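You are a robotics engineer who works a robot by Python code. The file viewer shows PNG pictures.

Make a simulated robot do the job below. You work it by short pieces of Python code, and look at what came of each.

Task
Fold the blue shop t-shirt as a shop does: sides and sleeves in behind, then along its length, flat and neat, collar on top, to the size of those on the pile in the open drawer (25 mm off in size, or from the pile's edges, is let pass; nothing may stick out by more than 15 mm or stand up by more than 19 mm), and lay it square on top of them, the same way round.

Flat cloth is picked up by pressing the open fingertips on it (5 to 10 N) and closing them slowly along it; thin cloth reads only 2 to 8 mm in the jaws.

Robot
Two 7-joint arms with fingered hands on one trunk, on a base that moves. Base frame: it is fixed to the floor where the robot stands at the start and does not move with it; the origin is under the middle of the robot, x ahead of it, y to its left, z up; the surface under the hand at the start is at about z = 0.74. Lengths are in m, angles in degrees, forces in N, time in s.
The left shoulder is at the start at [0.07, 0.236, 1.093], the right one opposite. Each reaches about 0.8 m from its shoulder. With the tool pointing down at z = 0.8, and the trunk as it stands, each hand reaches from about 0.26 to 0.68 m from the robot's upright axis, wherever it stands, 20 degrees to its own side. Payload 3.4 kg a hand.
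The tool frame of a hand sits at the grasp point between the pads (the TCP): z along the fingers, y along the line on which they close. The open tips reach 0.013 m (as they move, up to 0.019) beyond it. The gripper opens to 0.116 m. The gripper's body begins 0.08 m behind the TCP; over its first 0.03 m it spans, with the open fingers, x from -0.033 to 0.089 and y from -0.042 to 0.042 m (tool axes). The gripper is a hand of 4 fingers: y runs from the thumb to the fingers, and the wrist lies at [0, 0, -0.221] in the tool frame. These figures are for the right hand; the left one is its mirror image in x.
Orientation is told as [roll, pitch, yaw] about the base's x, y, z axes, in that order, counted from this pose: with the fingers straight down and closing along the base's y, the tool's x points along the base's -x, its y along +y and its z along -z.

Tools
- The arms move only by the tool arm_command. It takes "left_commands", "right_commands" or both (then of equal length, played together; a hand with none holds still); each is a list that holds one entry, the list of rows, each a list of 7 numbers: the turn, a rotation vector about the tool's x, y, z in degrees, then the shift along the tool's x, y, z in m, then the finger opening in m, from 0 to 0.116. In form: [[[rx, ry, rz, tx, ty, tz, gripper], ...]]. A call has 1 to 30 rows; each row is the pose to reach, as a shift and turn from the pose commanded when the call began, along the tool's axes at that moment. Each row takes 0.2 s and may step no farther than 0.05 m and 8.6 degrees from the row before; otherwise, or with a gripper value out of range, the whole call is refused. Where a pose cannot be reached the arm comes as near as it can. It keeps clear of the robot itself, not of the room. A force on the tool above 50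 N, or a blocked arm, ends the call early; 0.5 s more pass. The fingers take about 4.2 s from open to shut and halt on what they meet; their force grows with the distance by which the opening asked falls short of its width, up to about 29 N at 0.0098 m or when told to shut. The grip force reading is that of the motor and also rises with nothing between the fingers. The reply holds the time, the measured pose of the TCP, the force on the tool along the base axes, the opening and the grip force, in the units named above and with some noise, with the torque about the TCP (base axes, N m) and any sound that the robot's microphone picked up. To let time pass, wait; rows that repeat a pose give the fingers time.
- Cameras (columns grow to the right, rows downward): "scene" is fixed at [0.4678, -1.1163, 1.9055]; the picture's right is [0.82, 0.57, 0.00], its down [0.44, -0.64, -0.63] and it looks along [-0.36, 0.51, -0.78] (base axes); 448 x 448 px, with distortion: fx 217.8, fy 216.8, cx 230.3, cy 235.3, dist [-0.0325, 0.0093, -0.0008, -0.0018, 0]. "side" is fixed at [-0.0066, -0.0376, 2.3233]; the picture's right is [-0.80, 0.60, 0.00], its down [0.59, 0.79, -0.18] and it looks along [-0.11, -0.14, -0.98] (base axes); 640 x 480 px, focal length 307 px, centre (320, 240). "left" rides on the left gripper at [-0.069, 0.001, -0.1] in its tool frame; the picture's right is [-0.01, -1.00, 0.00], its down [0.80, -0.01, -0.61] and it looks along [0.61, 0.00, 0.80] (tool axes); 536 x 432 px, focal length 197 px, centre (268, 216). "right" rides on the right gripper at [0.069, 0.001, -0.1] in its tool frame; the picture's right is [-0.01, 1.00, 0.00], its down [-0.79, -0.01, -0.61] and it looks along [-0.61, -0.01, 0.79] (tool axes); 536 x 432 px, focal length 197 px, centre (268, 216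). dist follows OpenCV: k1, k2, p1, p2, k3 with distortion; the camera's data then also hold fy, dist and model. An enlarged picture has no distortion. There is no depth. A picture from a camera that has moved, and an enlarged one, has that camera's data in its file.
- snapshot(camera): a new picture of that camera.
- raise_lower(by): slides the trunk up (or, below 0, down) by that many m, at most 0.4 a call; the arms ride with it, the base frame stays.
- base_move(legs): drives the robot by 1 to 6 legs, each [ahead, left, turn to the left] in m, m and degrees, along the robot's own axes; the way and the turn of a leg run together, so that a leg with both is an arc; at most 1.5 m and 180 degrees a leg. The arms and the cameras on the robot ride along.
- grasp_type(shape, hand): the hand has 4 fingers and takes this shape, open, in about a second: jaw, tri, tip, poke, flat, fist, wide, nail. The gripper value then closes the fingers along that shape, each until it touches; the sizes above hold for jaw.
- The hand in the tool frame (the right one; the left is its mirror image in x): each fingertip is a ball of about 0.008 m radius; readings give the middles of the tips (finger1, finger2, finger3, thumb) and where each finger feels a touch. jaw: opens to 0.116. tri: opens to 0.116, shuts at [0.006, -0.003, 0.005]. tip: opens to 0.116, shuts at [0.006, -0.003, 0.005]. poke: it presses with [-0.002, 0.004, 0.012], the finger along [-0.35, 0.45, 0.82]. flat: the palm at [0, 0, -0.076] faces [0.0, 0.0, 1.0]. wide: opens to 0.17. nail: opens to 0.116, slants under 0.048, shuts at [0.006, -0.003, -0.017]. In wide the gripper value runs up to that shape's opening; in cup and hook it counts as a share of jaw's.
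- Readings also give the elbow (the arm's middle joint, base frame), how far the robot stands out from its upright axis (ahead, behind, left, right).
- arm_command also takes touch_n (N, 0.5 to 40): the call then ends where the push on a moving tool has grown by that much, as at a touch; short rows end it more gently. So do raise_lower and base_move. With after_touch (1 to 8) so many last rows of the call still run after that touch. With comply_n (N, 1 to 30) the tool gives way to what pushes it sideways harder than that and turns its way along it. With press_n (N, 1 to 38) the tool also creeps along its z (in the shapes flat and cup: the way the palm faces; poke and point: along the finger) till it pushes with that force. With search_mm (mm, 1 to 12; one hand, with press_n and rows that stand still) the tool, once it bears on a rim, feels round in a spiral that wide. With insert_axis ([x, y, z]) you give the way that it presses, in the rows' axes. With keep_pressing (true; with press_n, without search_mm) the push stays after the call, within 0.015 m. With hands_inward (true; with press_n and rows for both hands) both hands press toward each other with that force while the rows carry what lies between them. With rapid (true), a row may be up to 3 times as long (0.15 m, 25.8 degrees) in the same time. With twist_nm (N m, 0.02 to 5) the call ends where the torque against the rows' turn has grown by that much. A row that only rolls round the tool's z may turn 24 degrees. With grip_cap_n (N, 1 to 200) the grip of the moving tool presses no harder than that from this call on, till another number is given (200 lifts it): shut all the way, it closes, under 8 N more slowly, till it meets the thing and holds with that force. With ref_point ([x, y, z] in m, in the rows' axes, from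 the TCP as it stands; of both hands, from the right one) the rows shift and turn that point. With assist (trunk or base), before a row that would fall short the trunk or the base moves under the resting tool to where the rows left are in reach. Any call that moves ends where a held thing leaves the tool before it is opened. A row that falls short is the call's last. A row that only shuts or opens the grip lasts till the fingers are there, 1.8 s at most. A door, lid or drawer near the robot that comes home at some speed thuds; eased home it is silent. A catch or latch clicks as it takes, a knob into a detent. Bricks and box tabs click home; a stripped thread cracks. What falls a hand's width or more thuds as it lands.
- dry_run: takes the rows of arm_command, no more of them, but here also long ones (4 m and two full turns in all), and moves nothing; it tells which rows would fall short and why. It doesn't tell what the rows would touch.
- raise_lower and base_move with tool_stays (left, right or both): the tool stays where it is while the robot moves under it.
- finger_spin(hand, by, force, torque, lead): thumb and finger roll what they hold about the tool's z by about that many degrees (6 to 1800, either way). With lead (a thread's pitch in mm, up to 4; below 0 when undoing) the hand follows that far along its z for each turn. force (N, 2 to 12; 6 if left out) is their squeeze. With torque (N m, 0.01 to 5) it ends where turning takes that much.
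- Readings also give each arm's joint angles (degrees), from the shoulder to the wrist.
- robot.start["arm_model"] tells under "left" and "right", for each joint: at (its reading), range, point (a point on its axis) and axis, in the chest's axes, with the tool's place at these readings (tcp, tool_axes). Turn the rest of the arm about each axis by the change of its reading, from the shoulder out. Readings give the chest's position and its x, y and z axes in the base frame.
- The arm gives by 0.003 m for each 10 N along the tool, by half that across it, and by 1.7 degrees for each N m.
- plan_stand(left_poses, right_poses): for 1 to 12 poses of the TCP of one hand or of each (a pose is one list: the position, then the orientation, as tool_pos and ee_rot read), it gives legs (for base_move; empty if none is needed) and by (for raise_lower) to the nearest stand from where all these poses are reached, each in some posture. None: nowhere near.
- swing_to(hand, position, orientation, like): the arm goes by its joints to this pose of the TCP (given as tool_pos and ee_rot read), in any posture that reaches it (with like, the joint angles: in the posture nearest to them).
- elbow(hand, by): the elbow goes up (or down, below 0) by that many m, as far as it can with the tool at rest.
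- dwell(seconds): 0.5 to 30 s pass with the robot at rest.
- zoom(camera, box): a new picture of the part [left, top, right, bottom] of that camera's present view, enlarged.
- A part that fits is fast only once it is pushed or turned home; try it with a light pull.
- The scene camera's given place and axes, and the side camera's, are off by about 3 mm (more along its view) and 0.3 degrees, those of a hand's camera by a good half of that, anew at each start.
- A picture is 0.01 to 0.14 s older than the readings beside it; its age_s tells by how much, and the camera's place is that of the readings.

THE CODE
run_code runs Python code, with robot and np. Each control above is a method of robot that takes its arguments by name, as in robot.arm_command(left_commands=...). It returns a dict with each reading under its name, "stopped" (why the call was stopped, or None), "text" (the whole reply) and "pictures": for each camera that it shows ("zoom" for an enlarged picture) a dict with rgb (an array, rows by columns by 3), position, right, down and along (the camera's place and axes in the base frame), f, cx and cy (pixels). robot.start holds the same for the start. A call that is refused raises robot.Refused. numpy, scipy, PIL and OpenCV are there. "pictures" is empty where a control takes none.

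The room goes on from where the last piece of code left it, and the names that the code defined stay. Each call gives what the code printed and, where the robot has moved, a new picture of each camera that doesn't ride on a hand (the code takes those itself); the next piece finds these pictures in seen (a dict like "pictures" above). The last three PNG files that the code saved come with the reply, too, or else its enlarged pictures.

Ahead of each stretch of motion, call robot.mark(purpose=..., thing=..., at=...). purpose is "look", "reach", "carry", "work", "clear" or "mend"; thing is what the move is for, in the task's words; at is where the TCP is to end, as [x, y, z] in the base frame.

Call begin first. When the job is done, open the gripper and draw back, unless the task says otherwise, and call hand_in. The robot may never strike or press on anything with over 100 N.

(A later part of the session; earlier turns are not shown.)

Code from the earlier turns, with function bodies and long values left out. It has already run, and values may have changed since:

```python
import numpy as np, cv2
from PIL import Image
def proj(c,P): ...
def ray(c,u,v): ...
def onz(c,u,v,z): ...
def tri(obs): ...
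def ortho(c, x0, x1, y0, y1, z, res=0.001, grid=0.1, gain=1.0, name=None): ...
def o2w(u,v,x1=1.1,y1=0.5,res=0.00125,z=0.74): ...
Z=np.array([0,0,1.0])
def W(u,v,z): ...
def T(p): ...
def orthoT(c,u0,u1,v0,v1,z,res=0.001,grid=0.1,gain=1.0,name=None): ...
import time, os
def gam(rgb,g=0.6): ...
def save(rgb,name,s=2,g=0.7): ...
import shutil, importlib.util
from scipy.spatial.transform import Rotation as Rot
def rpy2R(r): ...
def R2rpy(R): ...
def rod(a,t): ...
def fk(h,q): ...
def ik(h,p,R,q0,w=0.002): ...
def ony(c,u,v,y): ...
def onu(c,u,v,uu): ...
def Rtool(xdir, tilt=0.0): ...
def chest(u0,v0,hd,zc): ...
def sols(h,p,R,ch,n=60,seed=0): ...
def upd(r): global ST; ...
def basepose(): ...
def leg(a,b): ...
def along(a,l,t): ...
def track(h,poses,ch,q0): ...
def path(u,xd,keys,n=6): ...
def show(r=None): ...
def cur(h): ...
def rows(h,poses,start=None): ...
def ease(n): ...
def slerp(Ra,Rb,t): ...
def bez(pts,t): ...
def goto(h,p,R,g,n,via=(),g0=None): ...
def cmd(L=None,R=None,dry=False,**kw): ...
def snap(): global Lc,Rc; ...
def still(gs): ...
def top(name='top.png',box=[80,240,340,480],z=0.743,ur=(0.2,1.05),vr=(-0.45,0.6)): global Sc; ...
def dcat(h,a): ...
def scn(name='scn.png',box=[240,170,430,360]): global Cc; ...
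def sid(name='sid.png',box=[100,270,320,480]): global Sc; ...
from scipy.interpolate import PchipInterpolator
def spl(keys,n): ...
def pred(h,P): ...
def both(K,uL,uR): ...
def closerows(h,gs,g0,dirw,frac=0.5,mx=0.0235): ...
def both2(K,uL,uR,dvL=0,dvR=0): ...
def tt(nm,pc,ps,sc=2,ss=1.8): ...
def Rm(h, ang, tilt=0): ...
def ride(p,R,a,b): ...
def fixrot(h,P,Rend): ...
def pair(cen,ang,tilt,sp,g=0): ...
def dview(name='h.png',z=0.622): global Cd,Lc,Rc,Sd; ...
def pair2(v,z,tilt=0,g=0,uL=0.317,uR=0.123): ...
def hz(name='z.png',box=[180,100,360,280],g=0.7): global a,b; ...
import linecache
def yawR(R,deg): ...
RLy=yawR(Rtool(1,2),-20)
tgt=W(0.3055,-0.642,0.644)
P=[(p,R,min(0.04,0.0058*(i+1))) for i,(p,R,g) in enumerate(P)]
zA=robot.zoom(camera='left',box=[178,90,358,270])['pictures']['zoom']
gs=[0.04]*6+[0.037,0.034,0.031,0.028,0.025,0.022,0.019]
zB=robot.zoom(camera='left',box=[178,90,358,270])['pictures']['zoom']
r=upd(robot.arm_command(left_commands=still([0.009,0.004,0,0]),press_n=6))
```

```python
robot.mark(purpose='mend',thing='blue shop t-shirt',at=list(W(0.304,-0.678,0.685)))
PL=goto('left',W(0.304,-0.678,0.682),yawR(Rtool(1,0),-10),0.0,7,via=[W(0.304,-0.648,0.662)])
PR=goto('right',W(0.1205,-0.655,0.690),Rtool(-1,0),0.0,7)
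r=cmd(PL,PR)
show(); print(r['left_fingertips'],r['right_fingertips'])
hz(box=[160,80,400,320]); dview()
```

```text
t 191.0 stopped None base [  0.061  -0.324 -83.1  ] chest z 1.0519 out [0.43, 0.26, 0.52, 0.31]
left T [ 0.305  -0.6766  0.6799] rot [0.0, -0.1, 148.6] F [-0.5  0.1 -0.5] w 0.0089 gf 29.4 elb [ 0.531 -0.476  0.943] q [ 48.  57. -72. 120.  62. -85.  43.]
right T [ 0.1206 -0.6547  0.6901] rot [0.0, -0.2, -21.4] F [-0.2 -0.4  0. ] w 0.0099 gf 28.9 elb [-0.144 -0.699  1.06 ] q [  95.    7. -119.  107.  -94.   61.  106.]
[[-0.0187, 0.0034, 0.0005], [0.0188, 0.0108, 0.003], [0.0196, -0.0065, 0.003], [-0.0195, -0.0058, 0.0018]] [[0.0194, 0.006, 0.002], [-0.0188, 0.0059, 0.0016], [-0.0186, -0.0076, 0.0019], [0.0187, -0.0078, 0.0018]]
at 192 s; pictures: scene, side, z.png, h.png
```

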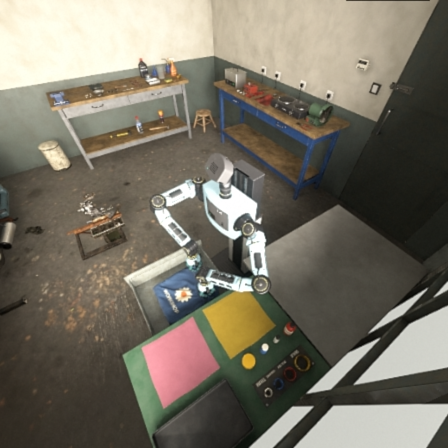

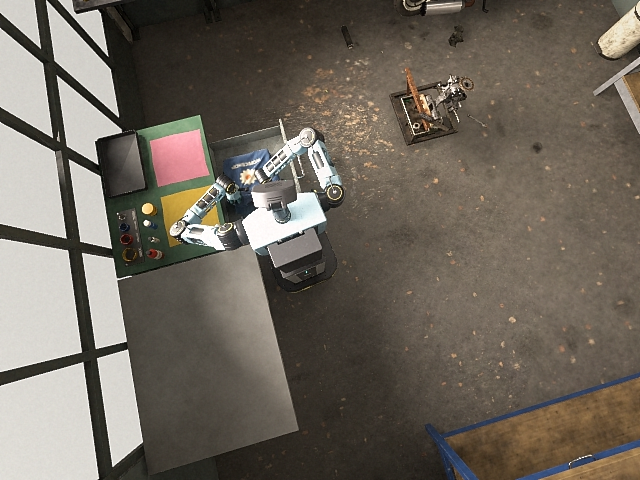

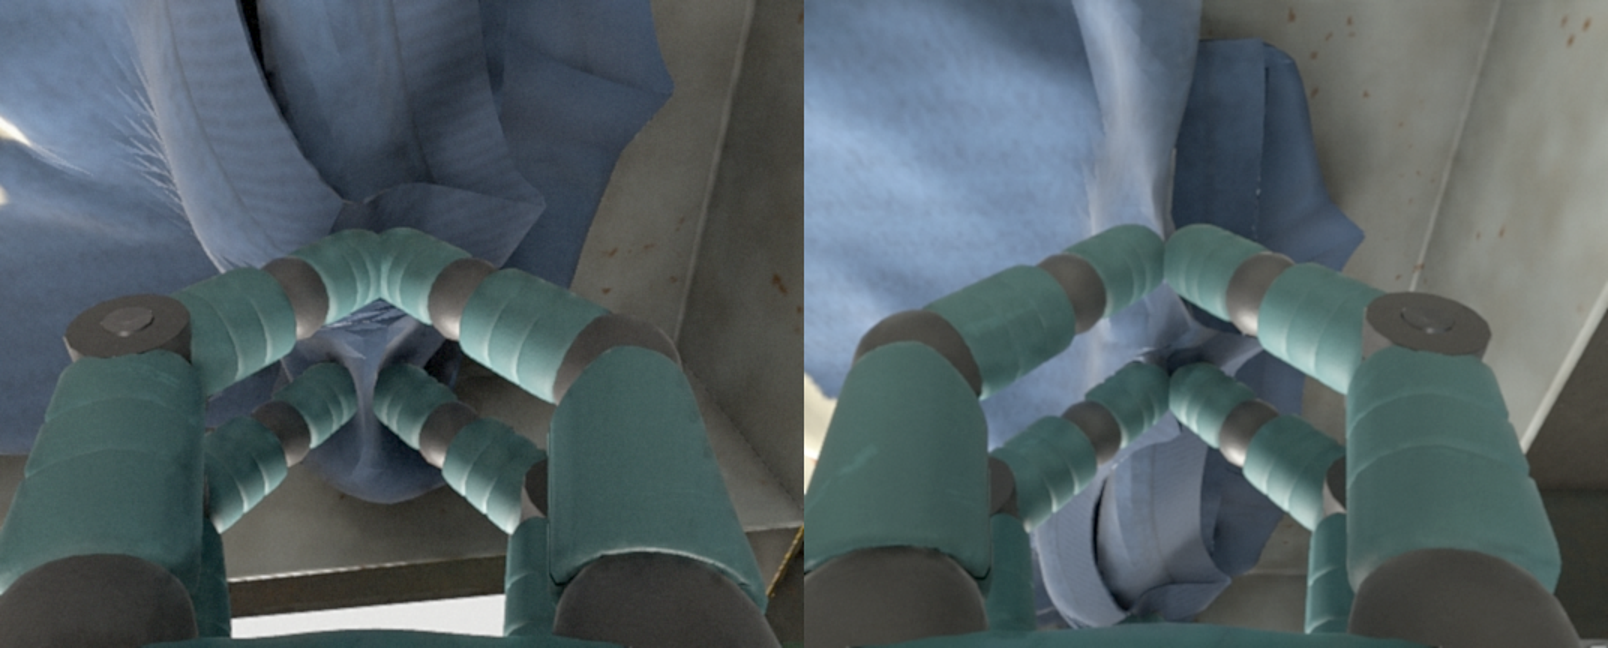

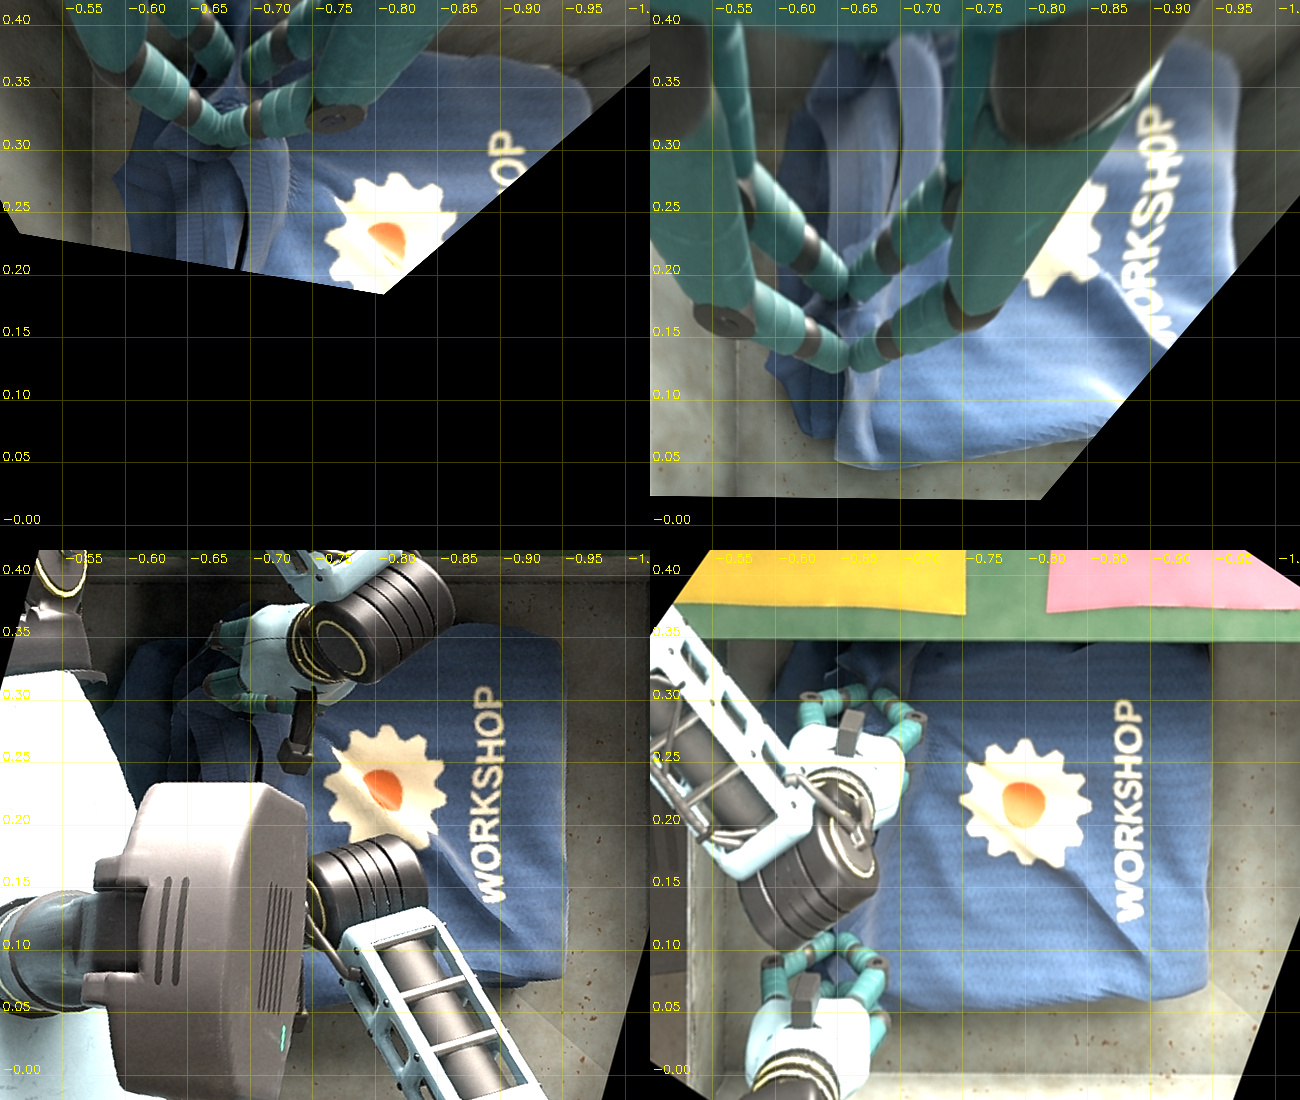

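```python
pc_=proj(seen['side'],W(0.30,-0.64,0.63)); print(pc_)
x_,y_=int(pc_[0]),int(pc_[1])
S5=robot.zoom(camera='side',box=[x_-40,y_-32,x_+40,y_+32])['pictures']['zoom']
pc_=proj(seen['scene'],W(0.30,-0.64,0.63)); x_,y_=int(pc_[0]),int(pc_[1])
C5=robot.zoom(camera='scene',box=[x_-30,y_-30,x_+30,y_+30])['pictures']['zoom']
Lz=robot.zoom(camera='left',box=[230,60,430,260])['pictures']['zoom']
ims=[orthoT(c,0.2,0.42,-0.76,-0.54,0.628,res=0.0004,grid=0.05,gain=g_) for c,g_ in ((S5,2.6),(C5,1.6),(Lz,1.8))]
Image.fromarray(np.hstack(ims)).save('o.png')
Rz_=robot.zoom(camera='right',box=[230,200,380,330])['pictures']['zoom']
save(Rz_['rgb'],'z.png',2,0.6)
```

```text
[242.6794 206.2586]
at 192 s; pictures: o.png, z.png
```

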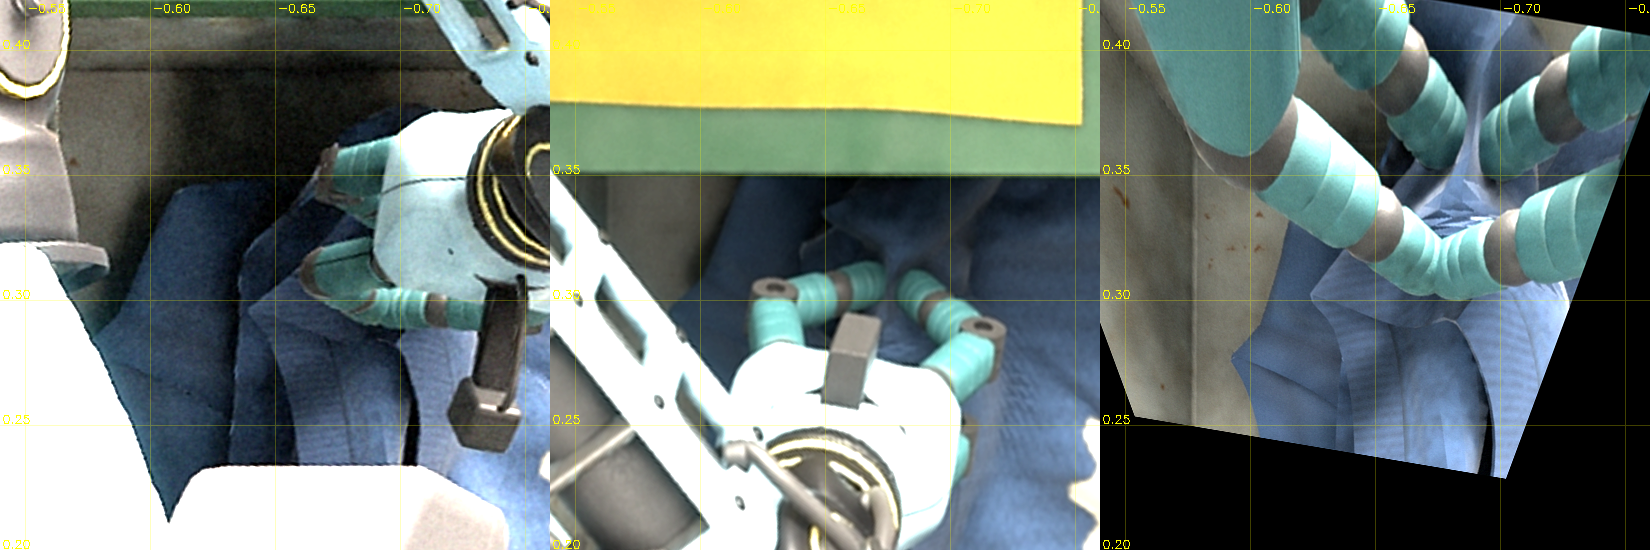

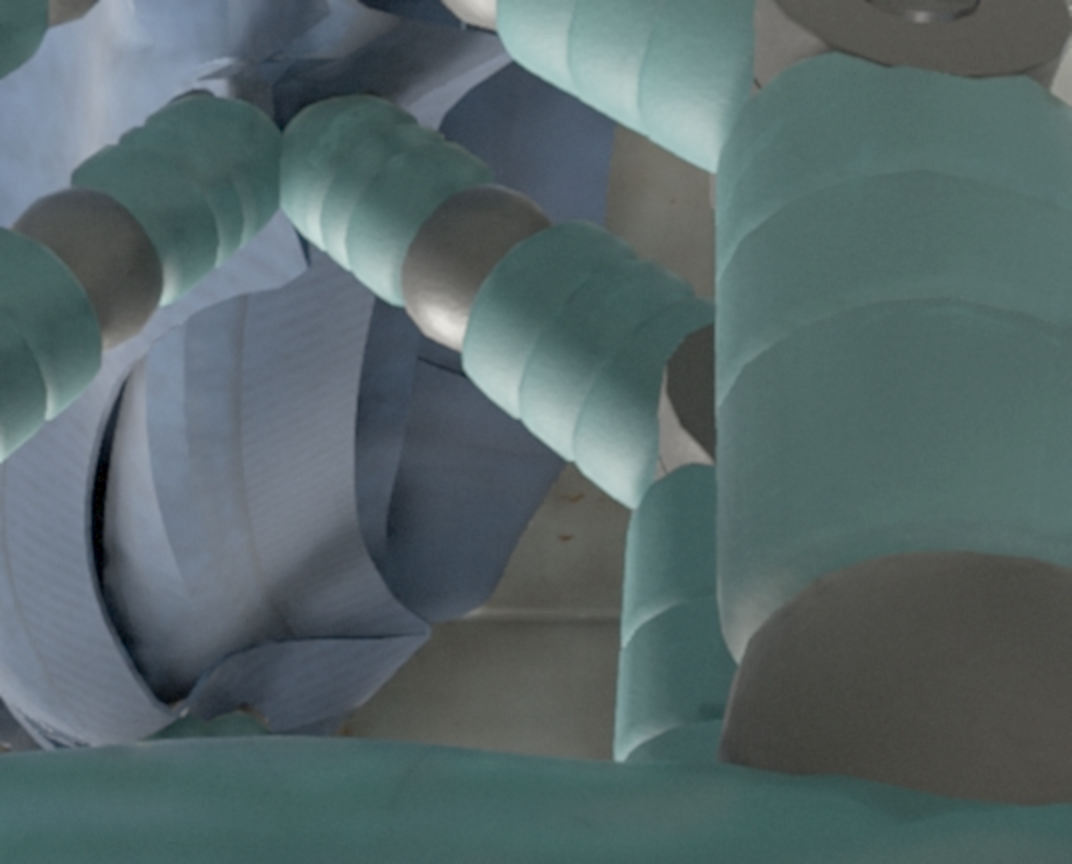

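```python
robot.mark(purpose='mend',thing='blue shop t-shirt',at=list(W(0.308,-0.735,0.725)))
PL=goto('left',W(0.308,-0.735,0.725),yawR(Rtool(1,0),0),0.0,8)
PR=goto('right',W(0.1205,-0.733,0.755),Rtool(-1,0),0.0,8)
pred('left',PL); pred('right',PR)
r=cmd(PL,PR)
show()
snap()
save(np.hstack([Lc['rgb'],Rc['rgb']]),'z.png',1.6,0.7)
pc_=proj(seen['side'],W(0.25,-0.68,0.63)); x_,y_=int(pc_[0]),int(pc_[1])
S5=robot.zoom(camera='side',box=[x_-50,y_-40,x_+50,y_+40])['pictures']['zoom']
ims=[orthoT(c,0.0,0.42,-0.85,-0.54,0.628,res=0.0006,grid=0.05,gain=g_) for c,g_ in ((S5,2.4),(Lc,1.7),(Rc,1.6))]
Image.fromarray(np.hstack(ims)).save('o.png')
```

```text
left elbow u max 0.53 err 0.0 last q [ 55.  50. -67. 109.  67. -92.  48.] [ 0.515 -0.511  0.947]
right elbow u max -0.145 err 0.0 last q [  99.   12. -113.   97.  -83.   68.   89.] [-0.162 -0.698  1.085]
t 194.0 stopped None base [  0.061  -0.324 -83.1  ] chest z 1.0519 out [0.49, 0.26, 0.5, 0.33]
left T [ 0.3085 -0.7353  0.7248] rot [-0.1, 0.1, 158.7] F [-0.   0.6 -0.2] w 0.0089 gf 29.3 elb [ 0.514 -0.509  0.947] q [ 54.  50. -67. 110.  67. -92.  48.]
right T [ 0.121  -0.7334  0.7551] rot [-0.1, 0.2, -21.4] F [0.1 0.1 0.8] w 0.0099 gf 28.7 elb [-0.164 -0.698  1.085] q [  99.   12. -112.   97.  -83.   69.   90.]
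at 195 s; pictures: scene, side, z.png, o.png
```

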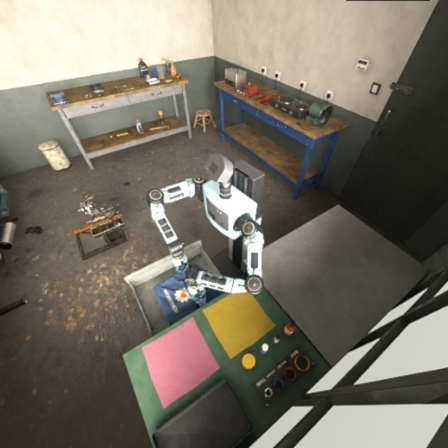

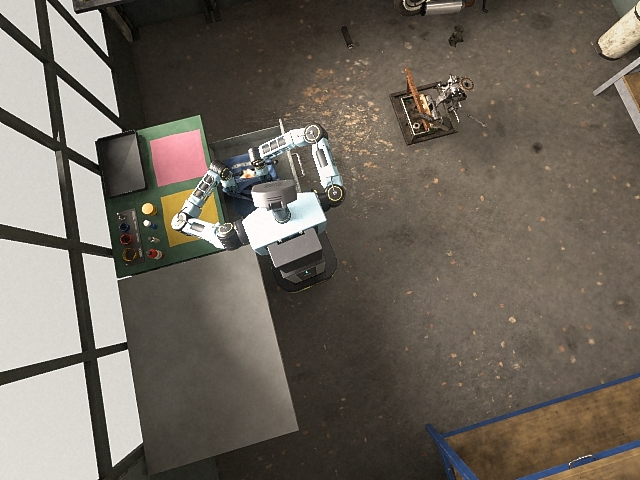

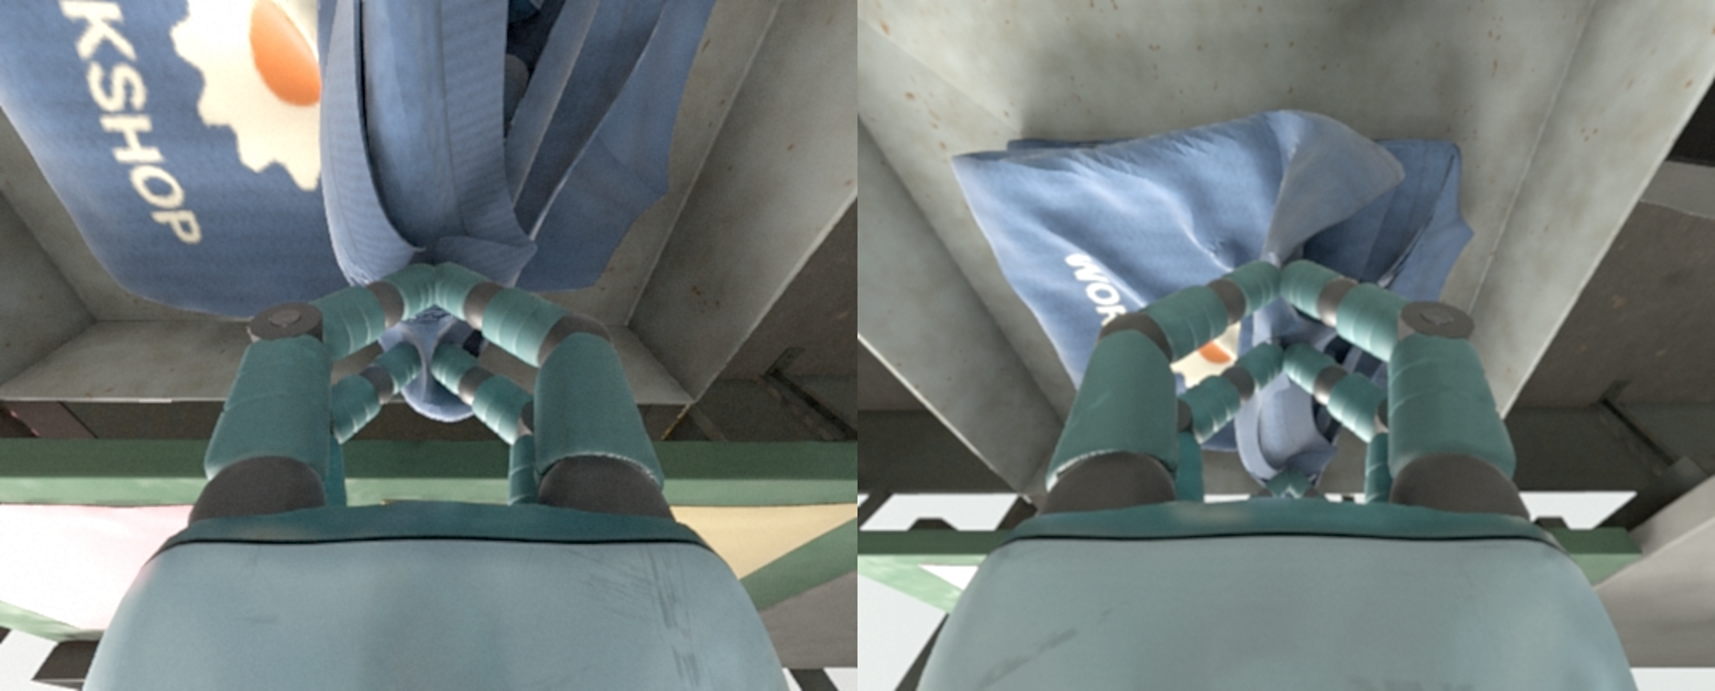

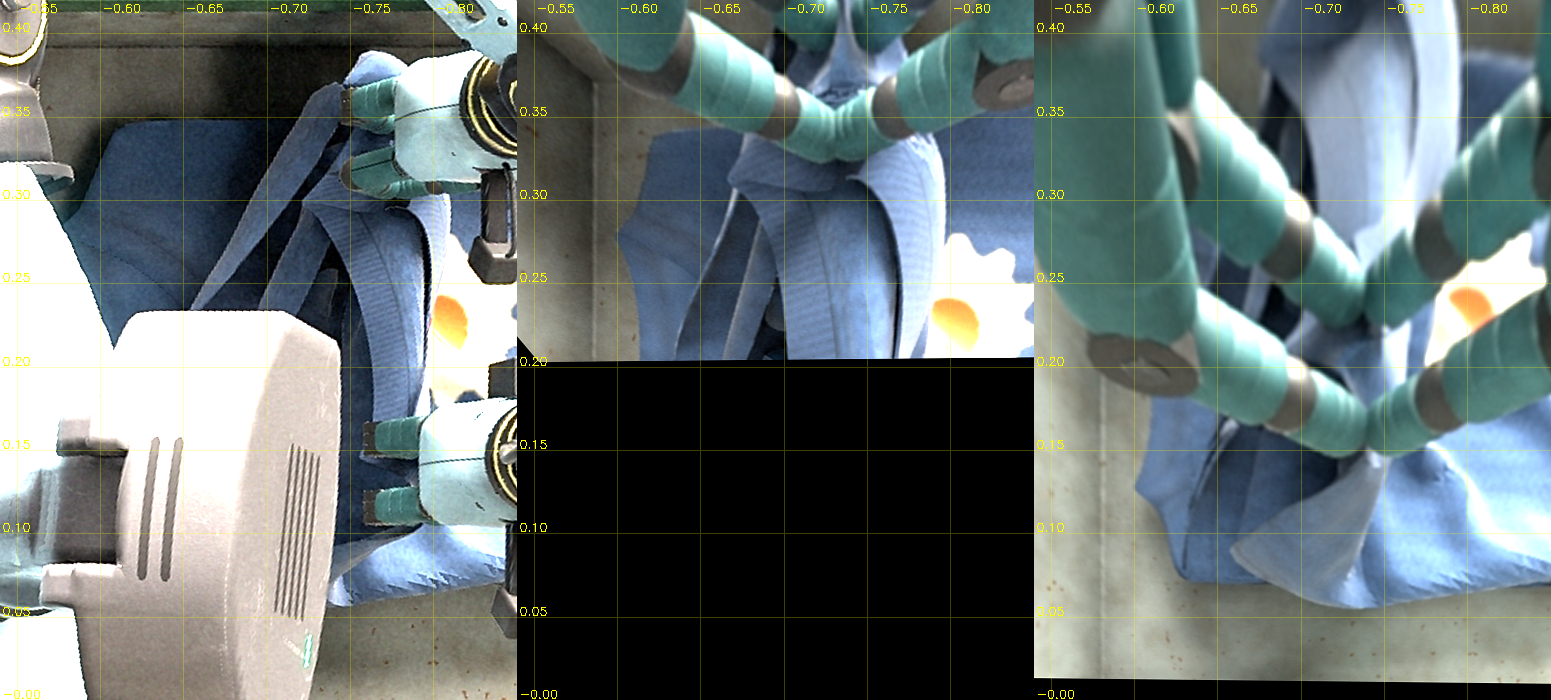

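```python
pc_=proj(seen['scene'],W(0.2,-0.75,0.68)); x_,y_=int(pc_[0]),int(pc_[1])
C5=robot.zoom(camera='scene',box=[x_-42,y_-42,x_+42,y_+42])['pictures']['zoom']
save(C5['rgb'],'c.png',2.2,0.8)
Rz_=robot.zoom(camera='right',box=[200,40,420,260])['pictures']['zoom']
save(Rz_['rgb'],'z.png',2,0.6)
Lz=robot.zoom(camera='left',box=[250,0,470,200])['pictures']['zoom']
save(Lz['rgb'],'l.png',2,0.6)
for m_ in ['numba','mujoco','jax','torch','cffi','Cython']:
    print(m_, importlib.util.find_spec(m_) is not None)
print(shutil.which('gcc'),shutil.which('cc'),os.cpu_count())
```

```text
numba False
mujoco True
jax False
torch False
cffi False
Cython False
None None 2
at 196 s; pictures: c.png, z.png, l.png
```

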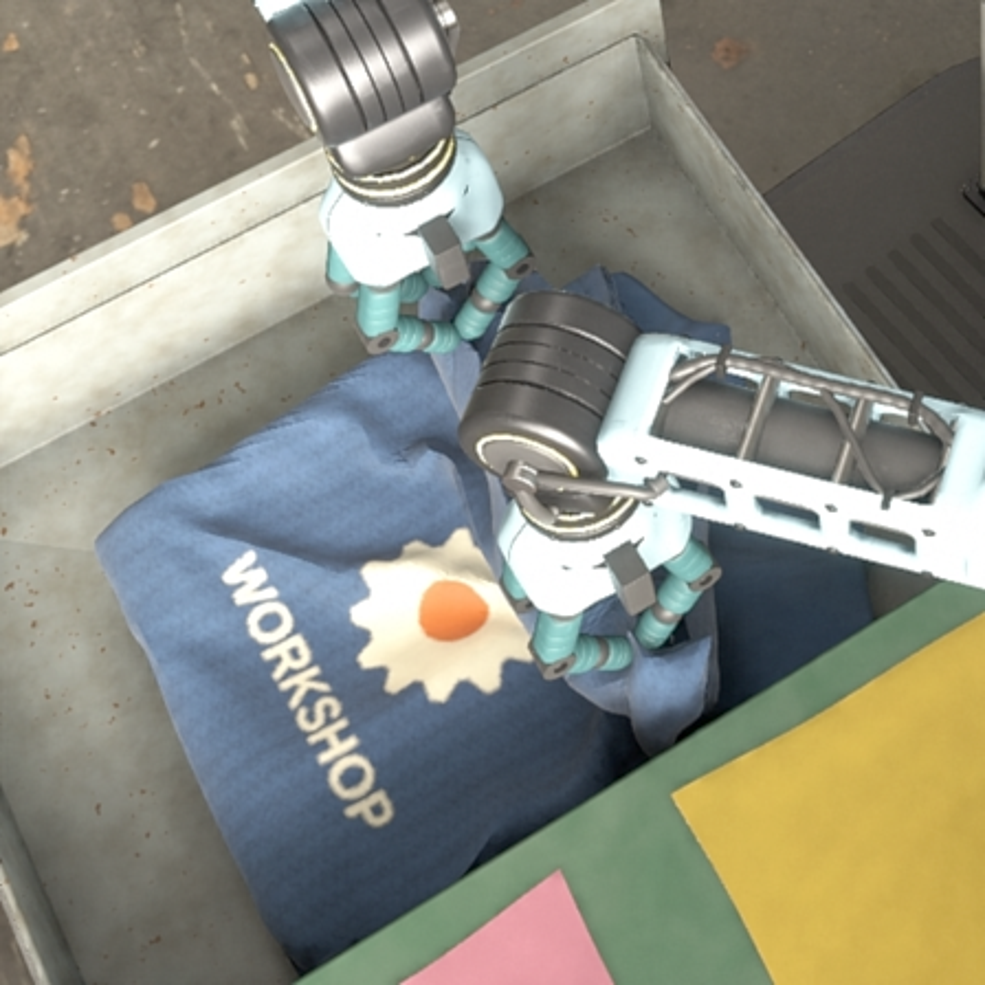

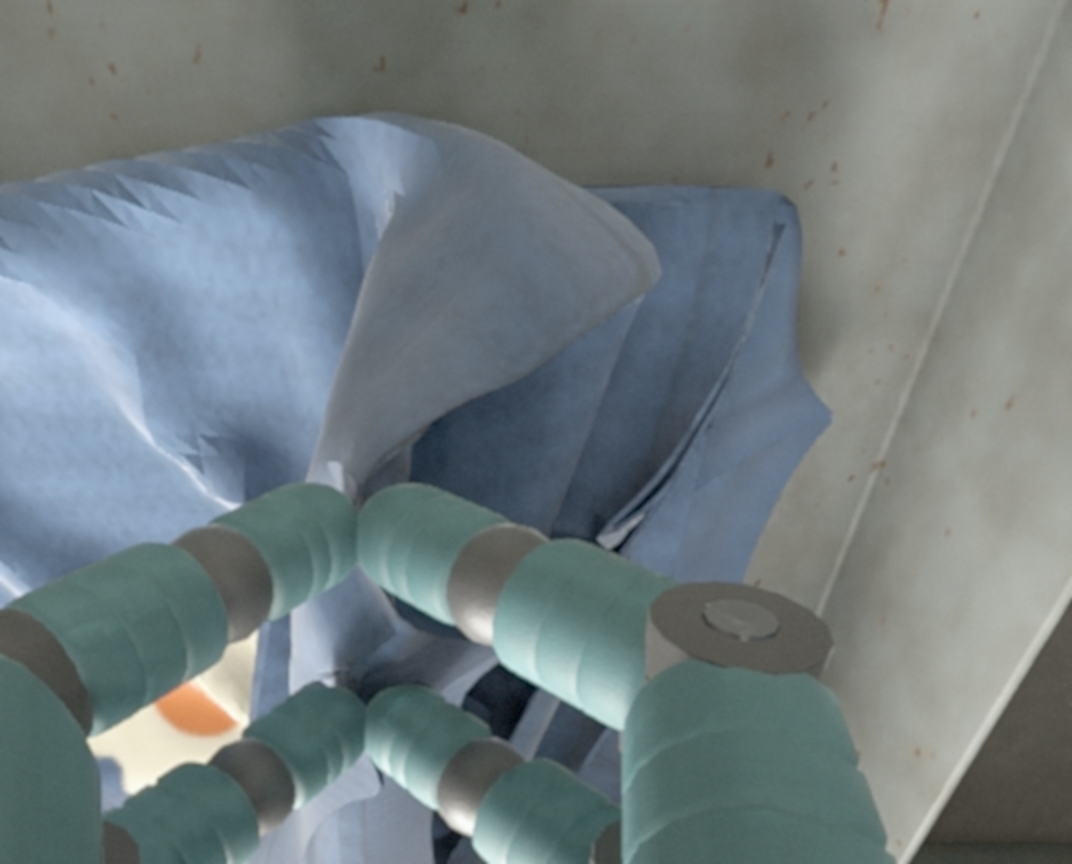

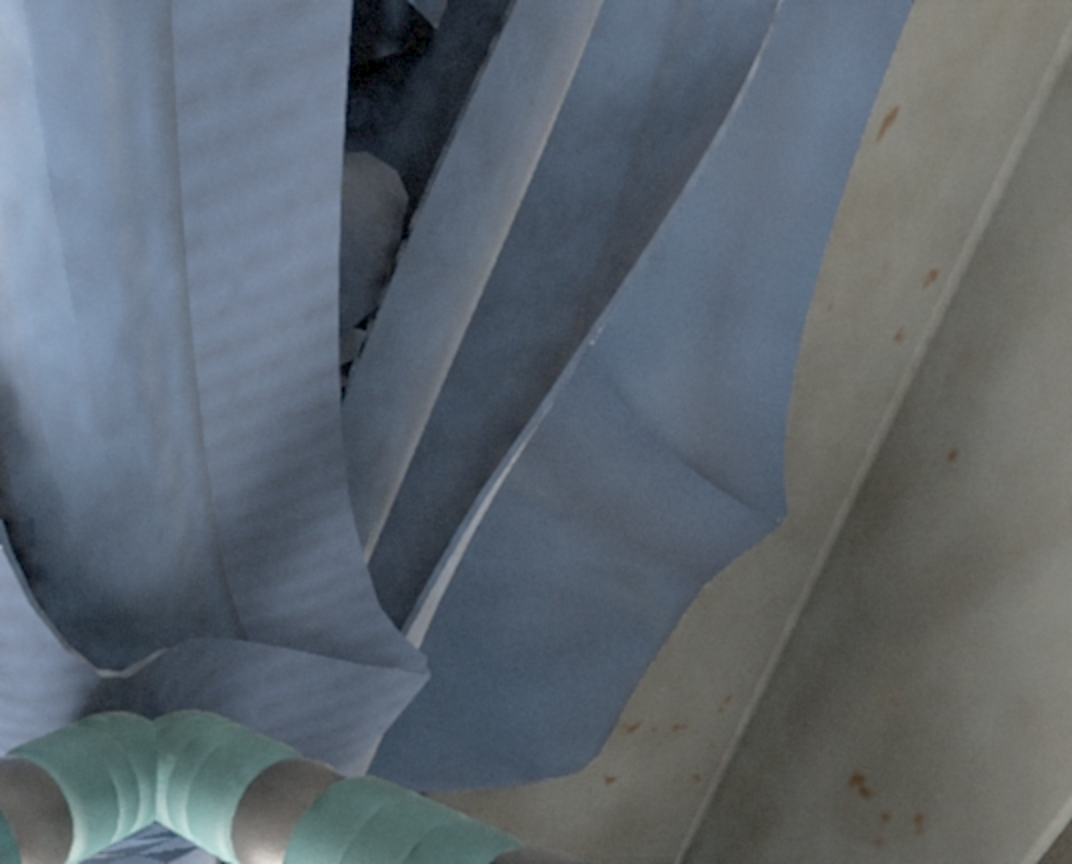

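```python
for nm_ in ['S1','A1','A2','z1','z2','z3','C1']:
    c_=globals()[nm_]
    try: print(nm_,c_['rgb'].shape,np.round(T(c_['position']),2),round(c_['f']))
    except Exception as e: print(nm_,type(c_))
st_=robot.start['pictures']['side']
ims=[]
for nm_ in ['z1','S1']:
    c_=globals()[nm_]
    if isinstance(c_,dict) and 'rgb' in c_: ims.append(orthoT(c_,0.2,1.05,-0.3,0.7,0.742,res=0.0013,grid=0.1,gain=1.4))
Image.fromarray(np.hstack(ims)).save('o.png')
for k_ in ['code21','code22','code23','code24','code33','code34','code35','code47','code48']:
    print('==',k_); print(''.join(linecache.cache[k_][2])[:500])
```

```text
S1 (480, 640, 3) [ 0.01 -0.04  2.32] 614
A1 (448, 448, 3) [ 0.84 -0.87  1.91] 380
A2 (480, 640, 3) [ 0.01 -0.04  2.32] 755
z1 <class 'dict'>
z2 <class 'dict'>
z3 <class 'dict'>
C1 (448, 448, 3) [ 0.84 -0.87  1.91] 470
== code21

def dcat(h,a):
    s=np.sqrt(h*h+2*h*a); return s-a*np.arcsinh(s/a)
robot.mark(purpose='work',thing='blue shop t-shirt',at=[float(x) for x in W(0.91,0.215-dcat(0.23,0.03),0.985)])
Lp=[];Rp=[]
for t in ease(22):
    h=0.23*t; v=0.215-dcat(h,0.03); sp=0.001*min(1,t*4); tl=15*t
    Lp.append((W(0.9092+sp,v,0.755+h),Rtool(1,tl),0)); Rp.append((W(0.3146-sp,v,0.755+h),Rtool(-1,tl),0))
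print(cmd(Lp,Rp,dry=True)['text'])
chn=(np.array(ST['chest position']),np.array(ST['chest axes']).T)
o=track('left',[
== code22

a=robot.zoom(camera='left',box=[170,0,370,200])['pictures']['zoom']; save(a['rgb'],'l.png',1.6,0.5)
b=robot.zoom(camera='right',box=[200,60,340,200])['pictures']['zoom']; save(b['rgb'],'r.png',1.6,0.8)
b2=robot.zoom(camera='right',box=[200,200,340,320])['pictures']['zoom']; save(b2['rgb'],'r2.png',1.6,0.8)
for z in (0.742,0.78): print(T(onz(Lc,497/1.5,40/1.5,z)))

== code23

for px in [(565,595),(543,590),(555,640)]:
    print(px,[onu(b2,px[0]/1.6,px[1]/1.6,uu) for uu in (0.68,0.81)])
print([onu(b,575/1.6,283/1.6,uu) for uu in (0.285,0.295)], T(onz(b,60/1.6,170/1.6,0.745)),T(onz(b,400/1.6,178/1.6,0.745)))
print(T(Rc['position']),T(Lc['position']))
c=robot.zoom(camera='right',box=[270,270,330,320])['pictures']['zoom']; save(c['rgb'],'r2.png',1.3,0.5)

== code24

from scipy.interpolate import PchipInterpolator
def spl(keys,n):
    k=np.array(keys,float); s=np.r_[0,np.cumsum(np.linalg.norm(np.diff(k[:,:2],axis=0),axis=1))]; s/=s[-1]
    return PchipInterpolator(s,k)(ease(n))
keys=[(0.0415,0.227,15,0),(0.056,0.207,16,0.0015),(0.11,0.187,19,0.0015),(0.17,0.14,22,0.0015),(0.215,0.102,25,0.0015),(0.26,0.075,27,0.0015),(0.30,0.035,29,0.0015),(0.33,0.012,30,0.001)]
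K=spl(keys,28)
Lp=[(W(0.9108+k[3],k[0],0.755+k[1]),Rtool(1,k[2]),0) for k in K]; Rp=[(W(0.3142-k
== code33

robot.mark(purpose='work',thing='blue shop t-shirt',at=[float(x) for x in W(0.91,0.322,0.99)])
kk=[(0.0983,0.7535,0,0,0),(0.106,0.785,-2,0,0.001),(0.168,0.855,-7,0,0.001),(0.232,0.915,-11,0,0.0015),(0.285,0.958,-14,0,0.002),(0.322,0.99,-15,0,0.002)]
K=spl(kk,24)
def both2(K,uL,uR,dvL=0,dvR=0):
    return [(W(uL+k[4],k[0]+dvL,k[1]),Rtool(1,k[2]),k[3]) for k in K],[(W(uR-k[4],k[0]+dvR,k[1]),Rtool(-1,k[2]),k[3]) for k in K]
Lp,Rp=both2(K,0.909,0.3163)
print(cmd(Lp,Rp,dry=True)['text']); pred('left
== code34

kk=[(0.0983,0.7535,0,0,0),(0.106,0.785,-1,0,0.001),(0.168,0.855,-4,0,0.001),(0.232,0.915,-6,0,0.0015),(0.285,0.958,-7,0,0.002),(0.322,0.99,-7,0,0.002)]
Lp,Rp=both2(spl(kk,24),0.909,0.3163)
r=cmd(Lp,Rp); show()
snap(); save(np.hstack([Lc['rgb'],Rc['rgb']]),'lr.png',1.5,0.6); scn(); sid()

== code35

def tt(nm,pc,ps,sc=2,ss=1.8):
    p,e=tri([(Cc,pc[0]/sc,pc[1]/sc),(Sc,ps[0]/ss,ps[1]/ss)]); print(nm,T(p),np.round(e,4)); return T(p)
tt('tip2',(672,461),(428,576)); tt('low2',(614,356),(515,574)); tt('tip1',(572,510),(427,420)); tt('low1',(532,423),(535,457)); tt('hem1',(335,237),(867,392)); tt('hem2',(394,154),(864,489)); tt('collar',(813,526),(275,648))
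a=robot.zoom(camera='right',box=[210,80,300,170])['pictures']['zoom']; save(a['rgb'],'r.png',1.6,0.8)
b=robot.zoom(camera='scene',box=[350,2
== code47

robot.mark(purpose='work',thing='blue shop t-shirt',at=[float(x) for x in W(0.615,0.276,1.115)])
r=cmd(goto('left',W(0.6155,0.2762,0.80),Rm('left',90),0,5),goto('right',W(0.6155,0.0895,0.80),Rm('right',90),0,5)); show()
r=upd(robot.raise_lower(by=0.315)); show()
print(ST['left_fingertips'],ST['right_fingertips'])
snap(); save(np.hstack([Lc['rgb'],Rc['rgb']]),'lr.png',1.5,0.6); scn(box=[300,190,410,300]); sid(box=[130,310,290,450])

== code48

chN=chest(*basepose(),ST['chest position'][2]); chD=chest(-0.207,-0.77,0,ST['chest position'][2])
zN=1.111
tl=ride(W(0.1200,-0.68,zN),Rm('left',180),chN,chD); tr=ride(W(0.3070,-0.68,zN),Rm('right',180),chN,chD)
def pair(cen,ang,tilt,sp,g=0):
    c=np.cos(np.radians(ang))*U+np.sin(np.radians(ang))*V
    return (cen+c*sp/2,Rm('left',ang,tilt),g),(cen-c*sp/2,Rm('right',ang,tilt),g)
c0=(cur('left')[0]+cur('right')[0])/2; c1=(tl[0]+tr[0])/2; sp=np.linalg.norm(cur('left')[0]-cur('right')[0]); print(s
at 196 s; pictures: o.png
```

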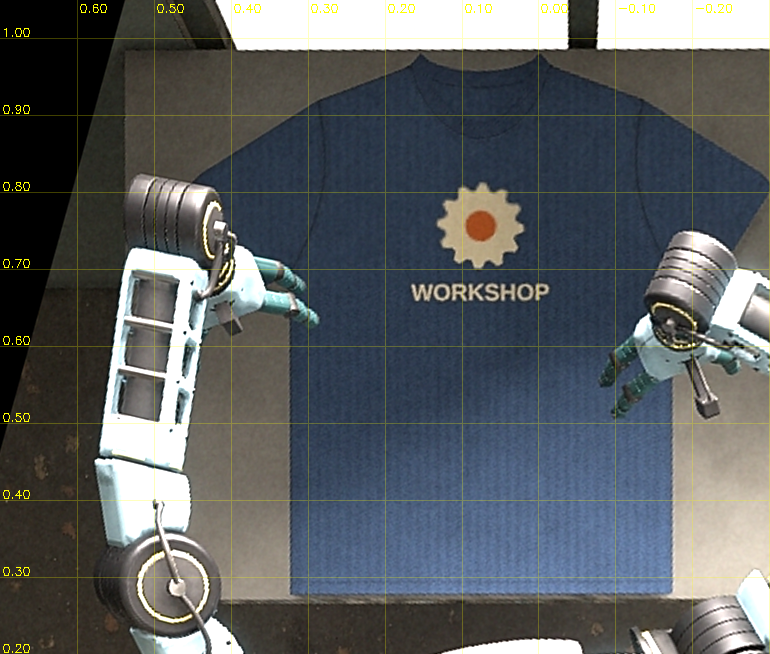

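```python
import scipy.sparse as sps, copy
from scipy.spatial import Delaunay, cKDTree
def shirt_mesh(hs=0.02):
    half=[(0,0.278),(0.247,0.278),(0.247,0.70),(0.295,0.685),(0.377,0.813),(0.21,0.922),(0.093,0.963),(0.078,0.978),(0.04,0.961),(0,0.957)]
    poly=np.array(half+[(-x,y) for x,y in half[-2:0:-1]]); Bp=[]
    for a_,b_ in zip(poly,np.roll(poly,-1,0)):
        n=max(1,int(round(np.linalg.norm(b_-a_)/hs))); Bp+=[a_+(b_-a_)*i/n for i in range(n)]
    pf=(poly*1000).astype(np.float32); I=[]
    for j,y in enumerate(np.arange(0.278+hs*0.866,0.98,hs*0.866)):
        for x in np.arange(-0.4+hs/2*(j%2),0.4,hs):
            if cv2.pointPolygonTest(pf,(x*1000,y*1000),True)>hs*500: I.append((x,y))
    M=np.array(Bp+I); F=Delaunay(M).simplices
    a_=M[F]; ar=0.5*((a_[:,1,0]-a_[:,0,0])*(a_[:,2,1]-a_[:,0,1])-(a_[:,1,1]-a_[:,0,1])*(a_[:,2,0]-a_[:,0,0]))
    ok=np.array([cv2.pointPolygonTest(pf,tuple(map(float,c*1000)),True)>1 for c in a_.mean(1)])&(abs(ar)>2e-5)
    return M,F[ok]
class Cloth:
    def __init__(s,ell=0.022,mu=0.5,mug=0.9,kc=0.3,hs=0.02):
        s.M,s.F=shirt_mesh(hs); M,F=s.M,s.F; N=s.N=len(M); s.mu,s.mug,s.kc=mu,mug,kc
        rho=0.36; s.m=rho*hs*hs*0.866; ed={}
        for f in F:
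            for i in range(3): ed.setdefault(tuple(sorted((f[i],f[(i+1)%3]))),[]).append(f[(i+2)%3])
        E=np.array(list(ed)); n=len(E); s.D=sps.csr_matrix((np.tile([1.,-1],n),(np.repeat(np.arange(n),2),E.ravel())),(n,N)); s.Dt=s.D.T.tocsr(); s.L0=np.linalg.norm(s.D@M,axis=1)
        Rr=[];Cc_=[];Vv=[];k=0; cr=lambda a,b:abs(a[0]*b[1]-a[1]*b[0]); cot=lambda a,b:a@b/cr(a,b)
        for (i,j),o in ed.items():
            if len(o)<2: continue
            p,q=o; e0=M[j]-M[i];e1=M[p]-M[i];e2=M[q]-M[i];e3=M[p]-M[j];e4=M[q]-M[j]
            c1,c2,c3,c4=cot(e0,e1),cot(e0,e2),cot(-e0,e3),cot(-e0,e4); A=0.5*(cr(e0,e1)+cr(e0,e2))
            w=np.array([c3+c4,c1+c2,-c1-c3,-c2-c4]); w*=min(1,3.5/np.linalg.norm(w))/np.sqrt(A)
            Rr+=[k]*4;Cc_+=[i,j,p,q];Vv+=list(w);k+=1
        H=sps.csr_matrix((Vv,(Rr,Cc_)),(k,N)); s.Kb=(H.T@H*rho*9.81*ell**3).tocsr()
        s.x=np.c_[M,np.zeros(N)]; s.v=np.zeros((N,3)); s.keys=np.zeros(0,int); s.S=np.zeros((0,3)); s.Sg=np.zeros((N,2)); s.cm=M[F].mean(1); s.d=0.003; s.ground=True
    def broad(s):
        c=s.x[s.F].mean(1); m=cKDTree(s.x).sparse_distance_matrix(cKDTree(c),0.021,output_type='ndarray'); i,t=m['i'],m['j']
        ok=np.linalg.norm(s.M[i]-s.cm[t],axis=1)>0.027; s.ci,s.ct=i[ok],t[ok]; s.narrow(True)
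    def narrow(s,prune=False):
        X=s.x[s.F]; e1=X[:,1]-X[:,0]; e2=X[:,2]-X[:,0]; n=np.cross(e1,e2); a=np.linalg.norm(n,axis=1,keepdims=True)+1e-12; n/=a
        G=np.stack([np.cross(e2,n)/a,np.cross(n,e1)/a,n],1); i,t=s.ci,s.ct
        q=np.einsum('pij,pj->pi',G[t],s.x[i]-X[t,0]); b=np.c_[1-q[:,0]-q[:,1],q[:,0],q[:,1]]; bm=b.min(1)
        if prune: k=(bm>-0.45)&(abs(q[:,2])<0.014); s.ci,s.ct=i[k],t[k]
        ok=(bm>-0.08)&(abs(q[:,2])<s.d+0.002); i,t,b,h=i[ok],t[ok],b[ok],q[ok,2]; P=len(i)
        key=i*10000+t; S=np.zeros((P,3)); sg=np.sign(h)
        if len(s.keys):
            j=np.clip(np.searchsorted(s.keys,key),0,len(s.keys)-1); hit=s.keys[j]==key; S[hit]=s.S[j[hit]]; sg[hit]=s.sg[j[hit]]
        o=np.argsort(key); i,t,b,sg=i[o],t[o],b[o],sg[o]; s.keys=key[o]; s.S=S[o]; s.sg=sg; s.n=n[t]*sg[:,None]
        s.C=sps.csr_matrix((np.c_[np.ones(P),-b].ravel(),np.c_[i,s.F[t]].ravel(),np.arange(0,4*P+1,4)),(P,s.N)); s.Ct=s.C.T
    def run(s,Tt,pins=None,dt=4e-4,damp=3.0):
        for k in range(int(Tt/dt)):
            if k%50==0: s.broad()
            elif k%10==0: s.narrow()
            x,v=s.x,s.v; xv=np.hstack([x,v]); e=s.D@xv; d=e[:,:3]; L=np.sqrt(np.einsum('ij,ij->i',d,d)); ex=L-s.L0
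            f=80*np.where(ex>0,ex,s.kc*ex)+0.02*np.einsum('ij,ij->i',d,e[:,3:])/L
            Fo=-(s.Dt@(d*(f/L)[:,None]))-s.Kb@(x+0.003*v)-damp*s.m*v; Fo[:,2]-=9.81*s.m
            if len(s.keys):
                r=s.C@xv; g=np.einsum('ij,ij->i',r[:,:3],s.n); vn=np.einsum('ij,ij->i',r[:,3:],s.n); pen=np.minimum(s.d-g,0.004)
                fn=np.where(pen>0,np.maximum(0,25*pen-0.01*vn),0); s.S+=(r[:,3:]-vn[:,None]*s.n)*dt
                sl=np.sqrt(np.einsum('ij,ij->i',s.S,s.S))+1e-12; s.S*=np.minimum(1,s.mu*fn/15/sl)[:,None]
                Fo+=s.Ct@(fn[:,None]*s.n-15*s.S)
            if s.ground:
                hg=-np.clip(4*(np.maximum(abs(x[:,0])-0.142,abs(x[:,1]+0.762)-0.185)),0,0.038); pen=np.minimum(hg+0.0015-x[:,2],0.002)
                fn=np.where(pen>0,np.maximum(0,40*pen-0.03*v[:,2]),0); s.Sg+=v[:,:2]*dt
                sl=np.hypot(*s.Sg.T)+1e-12; s.Sg*=np.minimum(1,s.mug*fn/20/sl)[:,None]; Fo[:,2]+=fn; Fo[:,:2]-=20*s.Sg
            v+=Fo*(dt/s.m)
            if pins:
                idx,tg=pins((k+1)*dt/Tt); v[idx]=(tg-x[idx])/dt
            x+=v*dt
    def fold(s,fl=(0.028,0.028)):
        M=s.M; X=np.c_[M,np.zeros(s.N)]
        for sgn,f,gap in ((1,fl[1],0.006),(-1,fl[0],0.012)):
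            xf=0.136+f*np.clip((M[:,1]-0.63)/0.31,0,None); a=np.where(M[:,1]>0.63,np.arctan(f/0.31),0); nx,ny=np.cos(a),-np.sin(a)
            t=(sgn*M[:,0]-xf)*nx; r=gap/2; t=t+r*0.7; k=t>0; th=np.clip(t/r,0,np.pi); o=r*np.sin(th)-np.clip(t-np.pi*r,0,None)-t
            X[k,0]+=(sgn*o*nx)[k]; X[k,1]+=(o*ny)[k]; X[k,2]=-(r*(1-np.cos(th)))[k]
        za=-0.022; r0=0.016; t=(0.615+np.pi*r0/2)-X[:,1]; th=np.clip(t/r0,0,np.pi); r=X[:,2]-za
        y=np.where(t<0,-t,-r*np.sin(th)+np.clip(t-np.pi*r0,0,None)); s.x=np.c_[X[:,0],y-0.945+0.021,r*np.cos(th)+0.024]
    def grab(s,pts,r=0.013,sel=None):
        idx=[]
        for p in pts:
            d=np.linalg.norm(s.M-np.array(p),axis=1); idx.append(int(np.argmin(d)))
        return np.array(idx)
    def move(s,groups,Tt,**kw):
        # groups: list of (idx, list of offsets along the way)
        x0=[s.x[i].copy() for i,_ in groups]; idx=np.concatenate([i for i,_ in groups]); tt=np.linspace(0,1,400); tab=[]
        for (i,k),p in zip(groups,x0):
            k=np.array([(0,0,0)]+list(k),float); f=PchipInterpolator(np.linspace(0,1,len(k)),k)(0.5*tt+0.25*(1-np.cos(np.pi*tt))); tab.append(p[None]+f[:,None])
        tab=np.concatenate(tab,1)
        def pins(a):
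            u=min(a,1)*398.999; j=int(u); return idx,tab[j]+(tab[j+1]-tab[j])*(u-j)
        s.run(Tt,pins,**kw)
    def pic(s,view='top',sc=900):
        x=s.x; im=np.full((400,380,3),235,np.uint8); X=x[s.F]; n=np.cross(X[:,1]-X[:,0],X[:,2]-X[:,0]); n/=np.linalg.norm(n,axis=1,keepdims=True)+1e-12
        if view in('top','in'): P=np.c_[190+x[:,0]*sc,20+(-0.56-x[:,1])*sc]; dep=X[:,:,2].mean(1); lv=(0.4,0.3,0.87)
        elif view=='back': P=np.c_[190+x[:,0]*sc,370-x[:,2]*sc]; dep=X[:,:,1].mean(1); lv=(0.4,0.8,0.45)
        else: P=np.c_[10+(-0.56-x[:,1])*sc*0.9,370-x[:,2]*sc]; dep=-X[:,:,0].mean(1); lv=(0.85,0.3,0.4)
        cm=s.cm; col=np.where((cm[:,1]>0.615)[:,None],[110,140,230],[150,200,170]).astype(float)
        col[(cm[:,0]>0.14)&(cm[:,1]>0.615)]=[235,150,110]; col[(cm[:,0]<-0.14)&(cm[:,1]>0.615)]=[230,210,90]; col*=(0.35+0.65*abs(n@np.array(lv)))[:,None]
        for t in np.argsort(dep):
            if view=='in' and cm[t,1]>0.62 and abs(cm[t,0])<0.14: continue
            cv2.fillConvexPoly(im,np.round(P[s.F[t]]*8).astype(np.int32),tuple(map(float,col[t])),shift=3)
        if view!='side':
            for xx in (-0.138,0.138): cv2.line(im,(int(190+xx*sc),0),(int(190+xx*sc),400),(255,0,0),1)
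        return im
    def rep(s):
        x=s.x; o=[]
        for y in (-0.65,-0.72,-0.80,-0.90):
            k=abs(x[:,1]-y)<0.03; o.append('%d..%d'%(x[k,0].min()*1e3,x[k,0].max()*1e3))
        top=(s.M[:,1]>0.66)&(abs(s.M[:,0])<0.13); return ' '.join(o)+' y %.3f..%.3f'%(x[:,1].min(),x[:,1].max())+' ztop med %.0f max %.0f'%(np.median(x[top,2])*1e3,x[:,2].max()*1e3)
t0=time.time(); CL=Cloth(); CL.fold(); print(CL.N); CL.run(1.0,damp=8); print(time.time()-t0,len(CL.keys),CL.rep(),abs(CL.v).max())
Image.fromarray(np.hstack([CL.pic(v) for v in ('top','in','side','back')])).save('m.png')
```

```text
1103
2.280172348022461 1688 -162..162 -153..150 -145..141 -135..133 y -0.940..-0.589 ztop med 11 max 44 0.0012817559258968144
at 196 s; pictures: m.png
```

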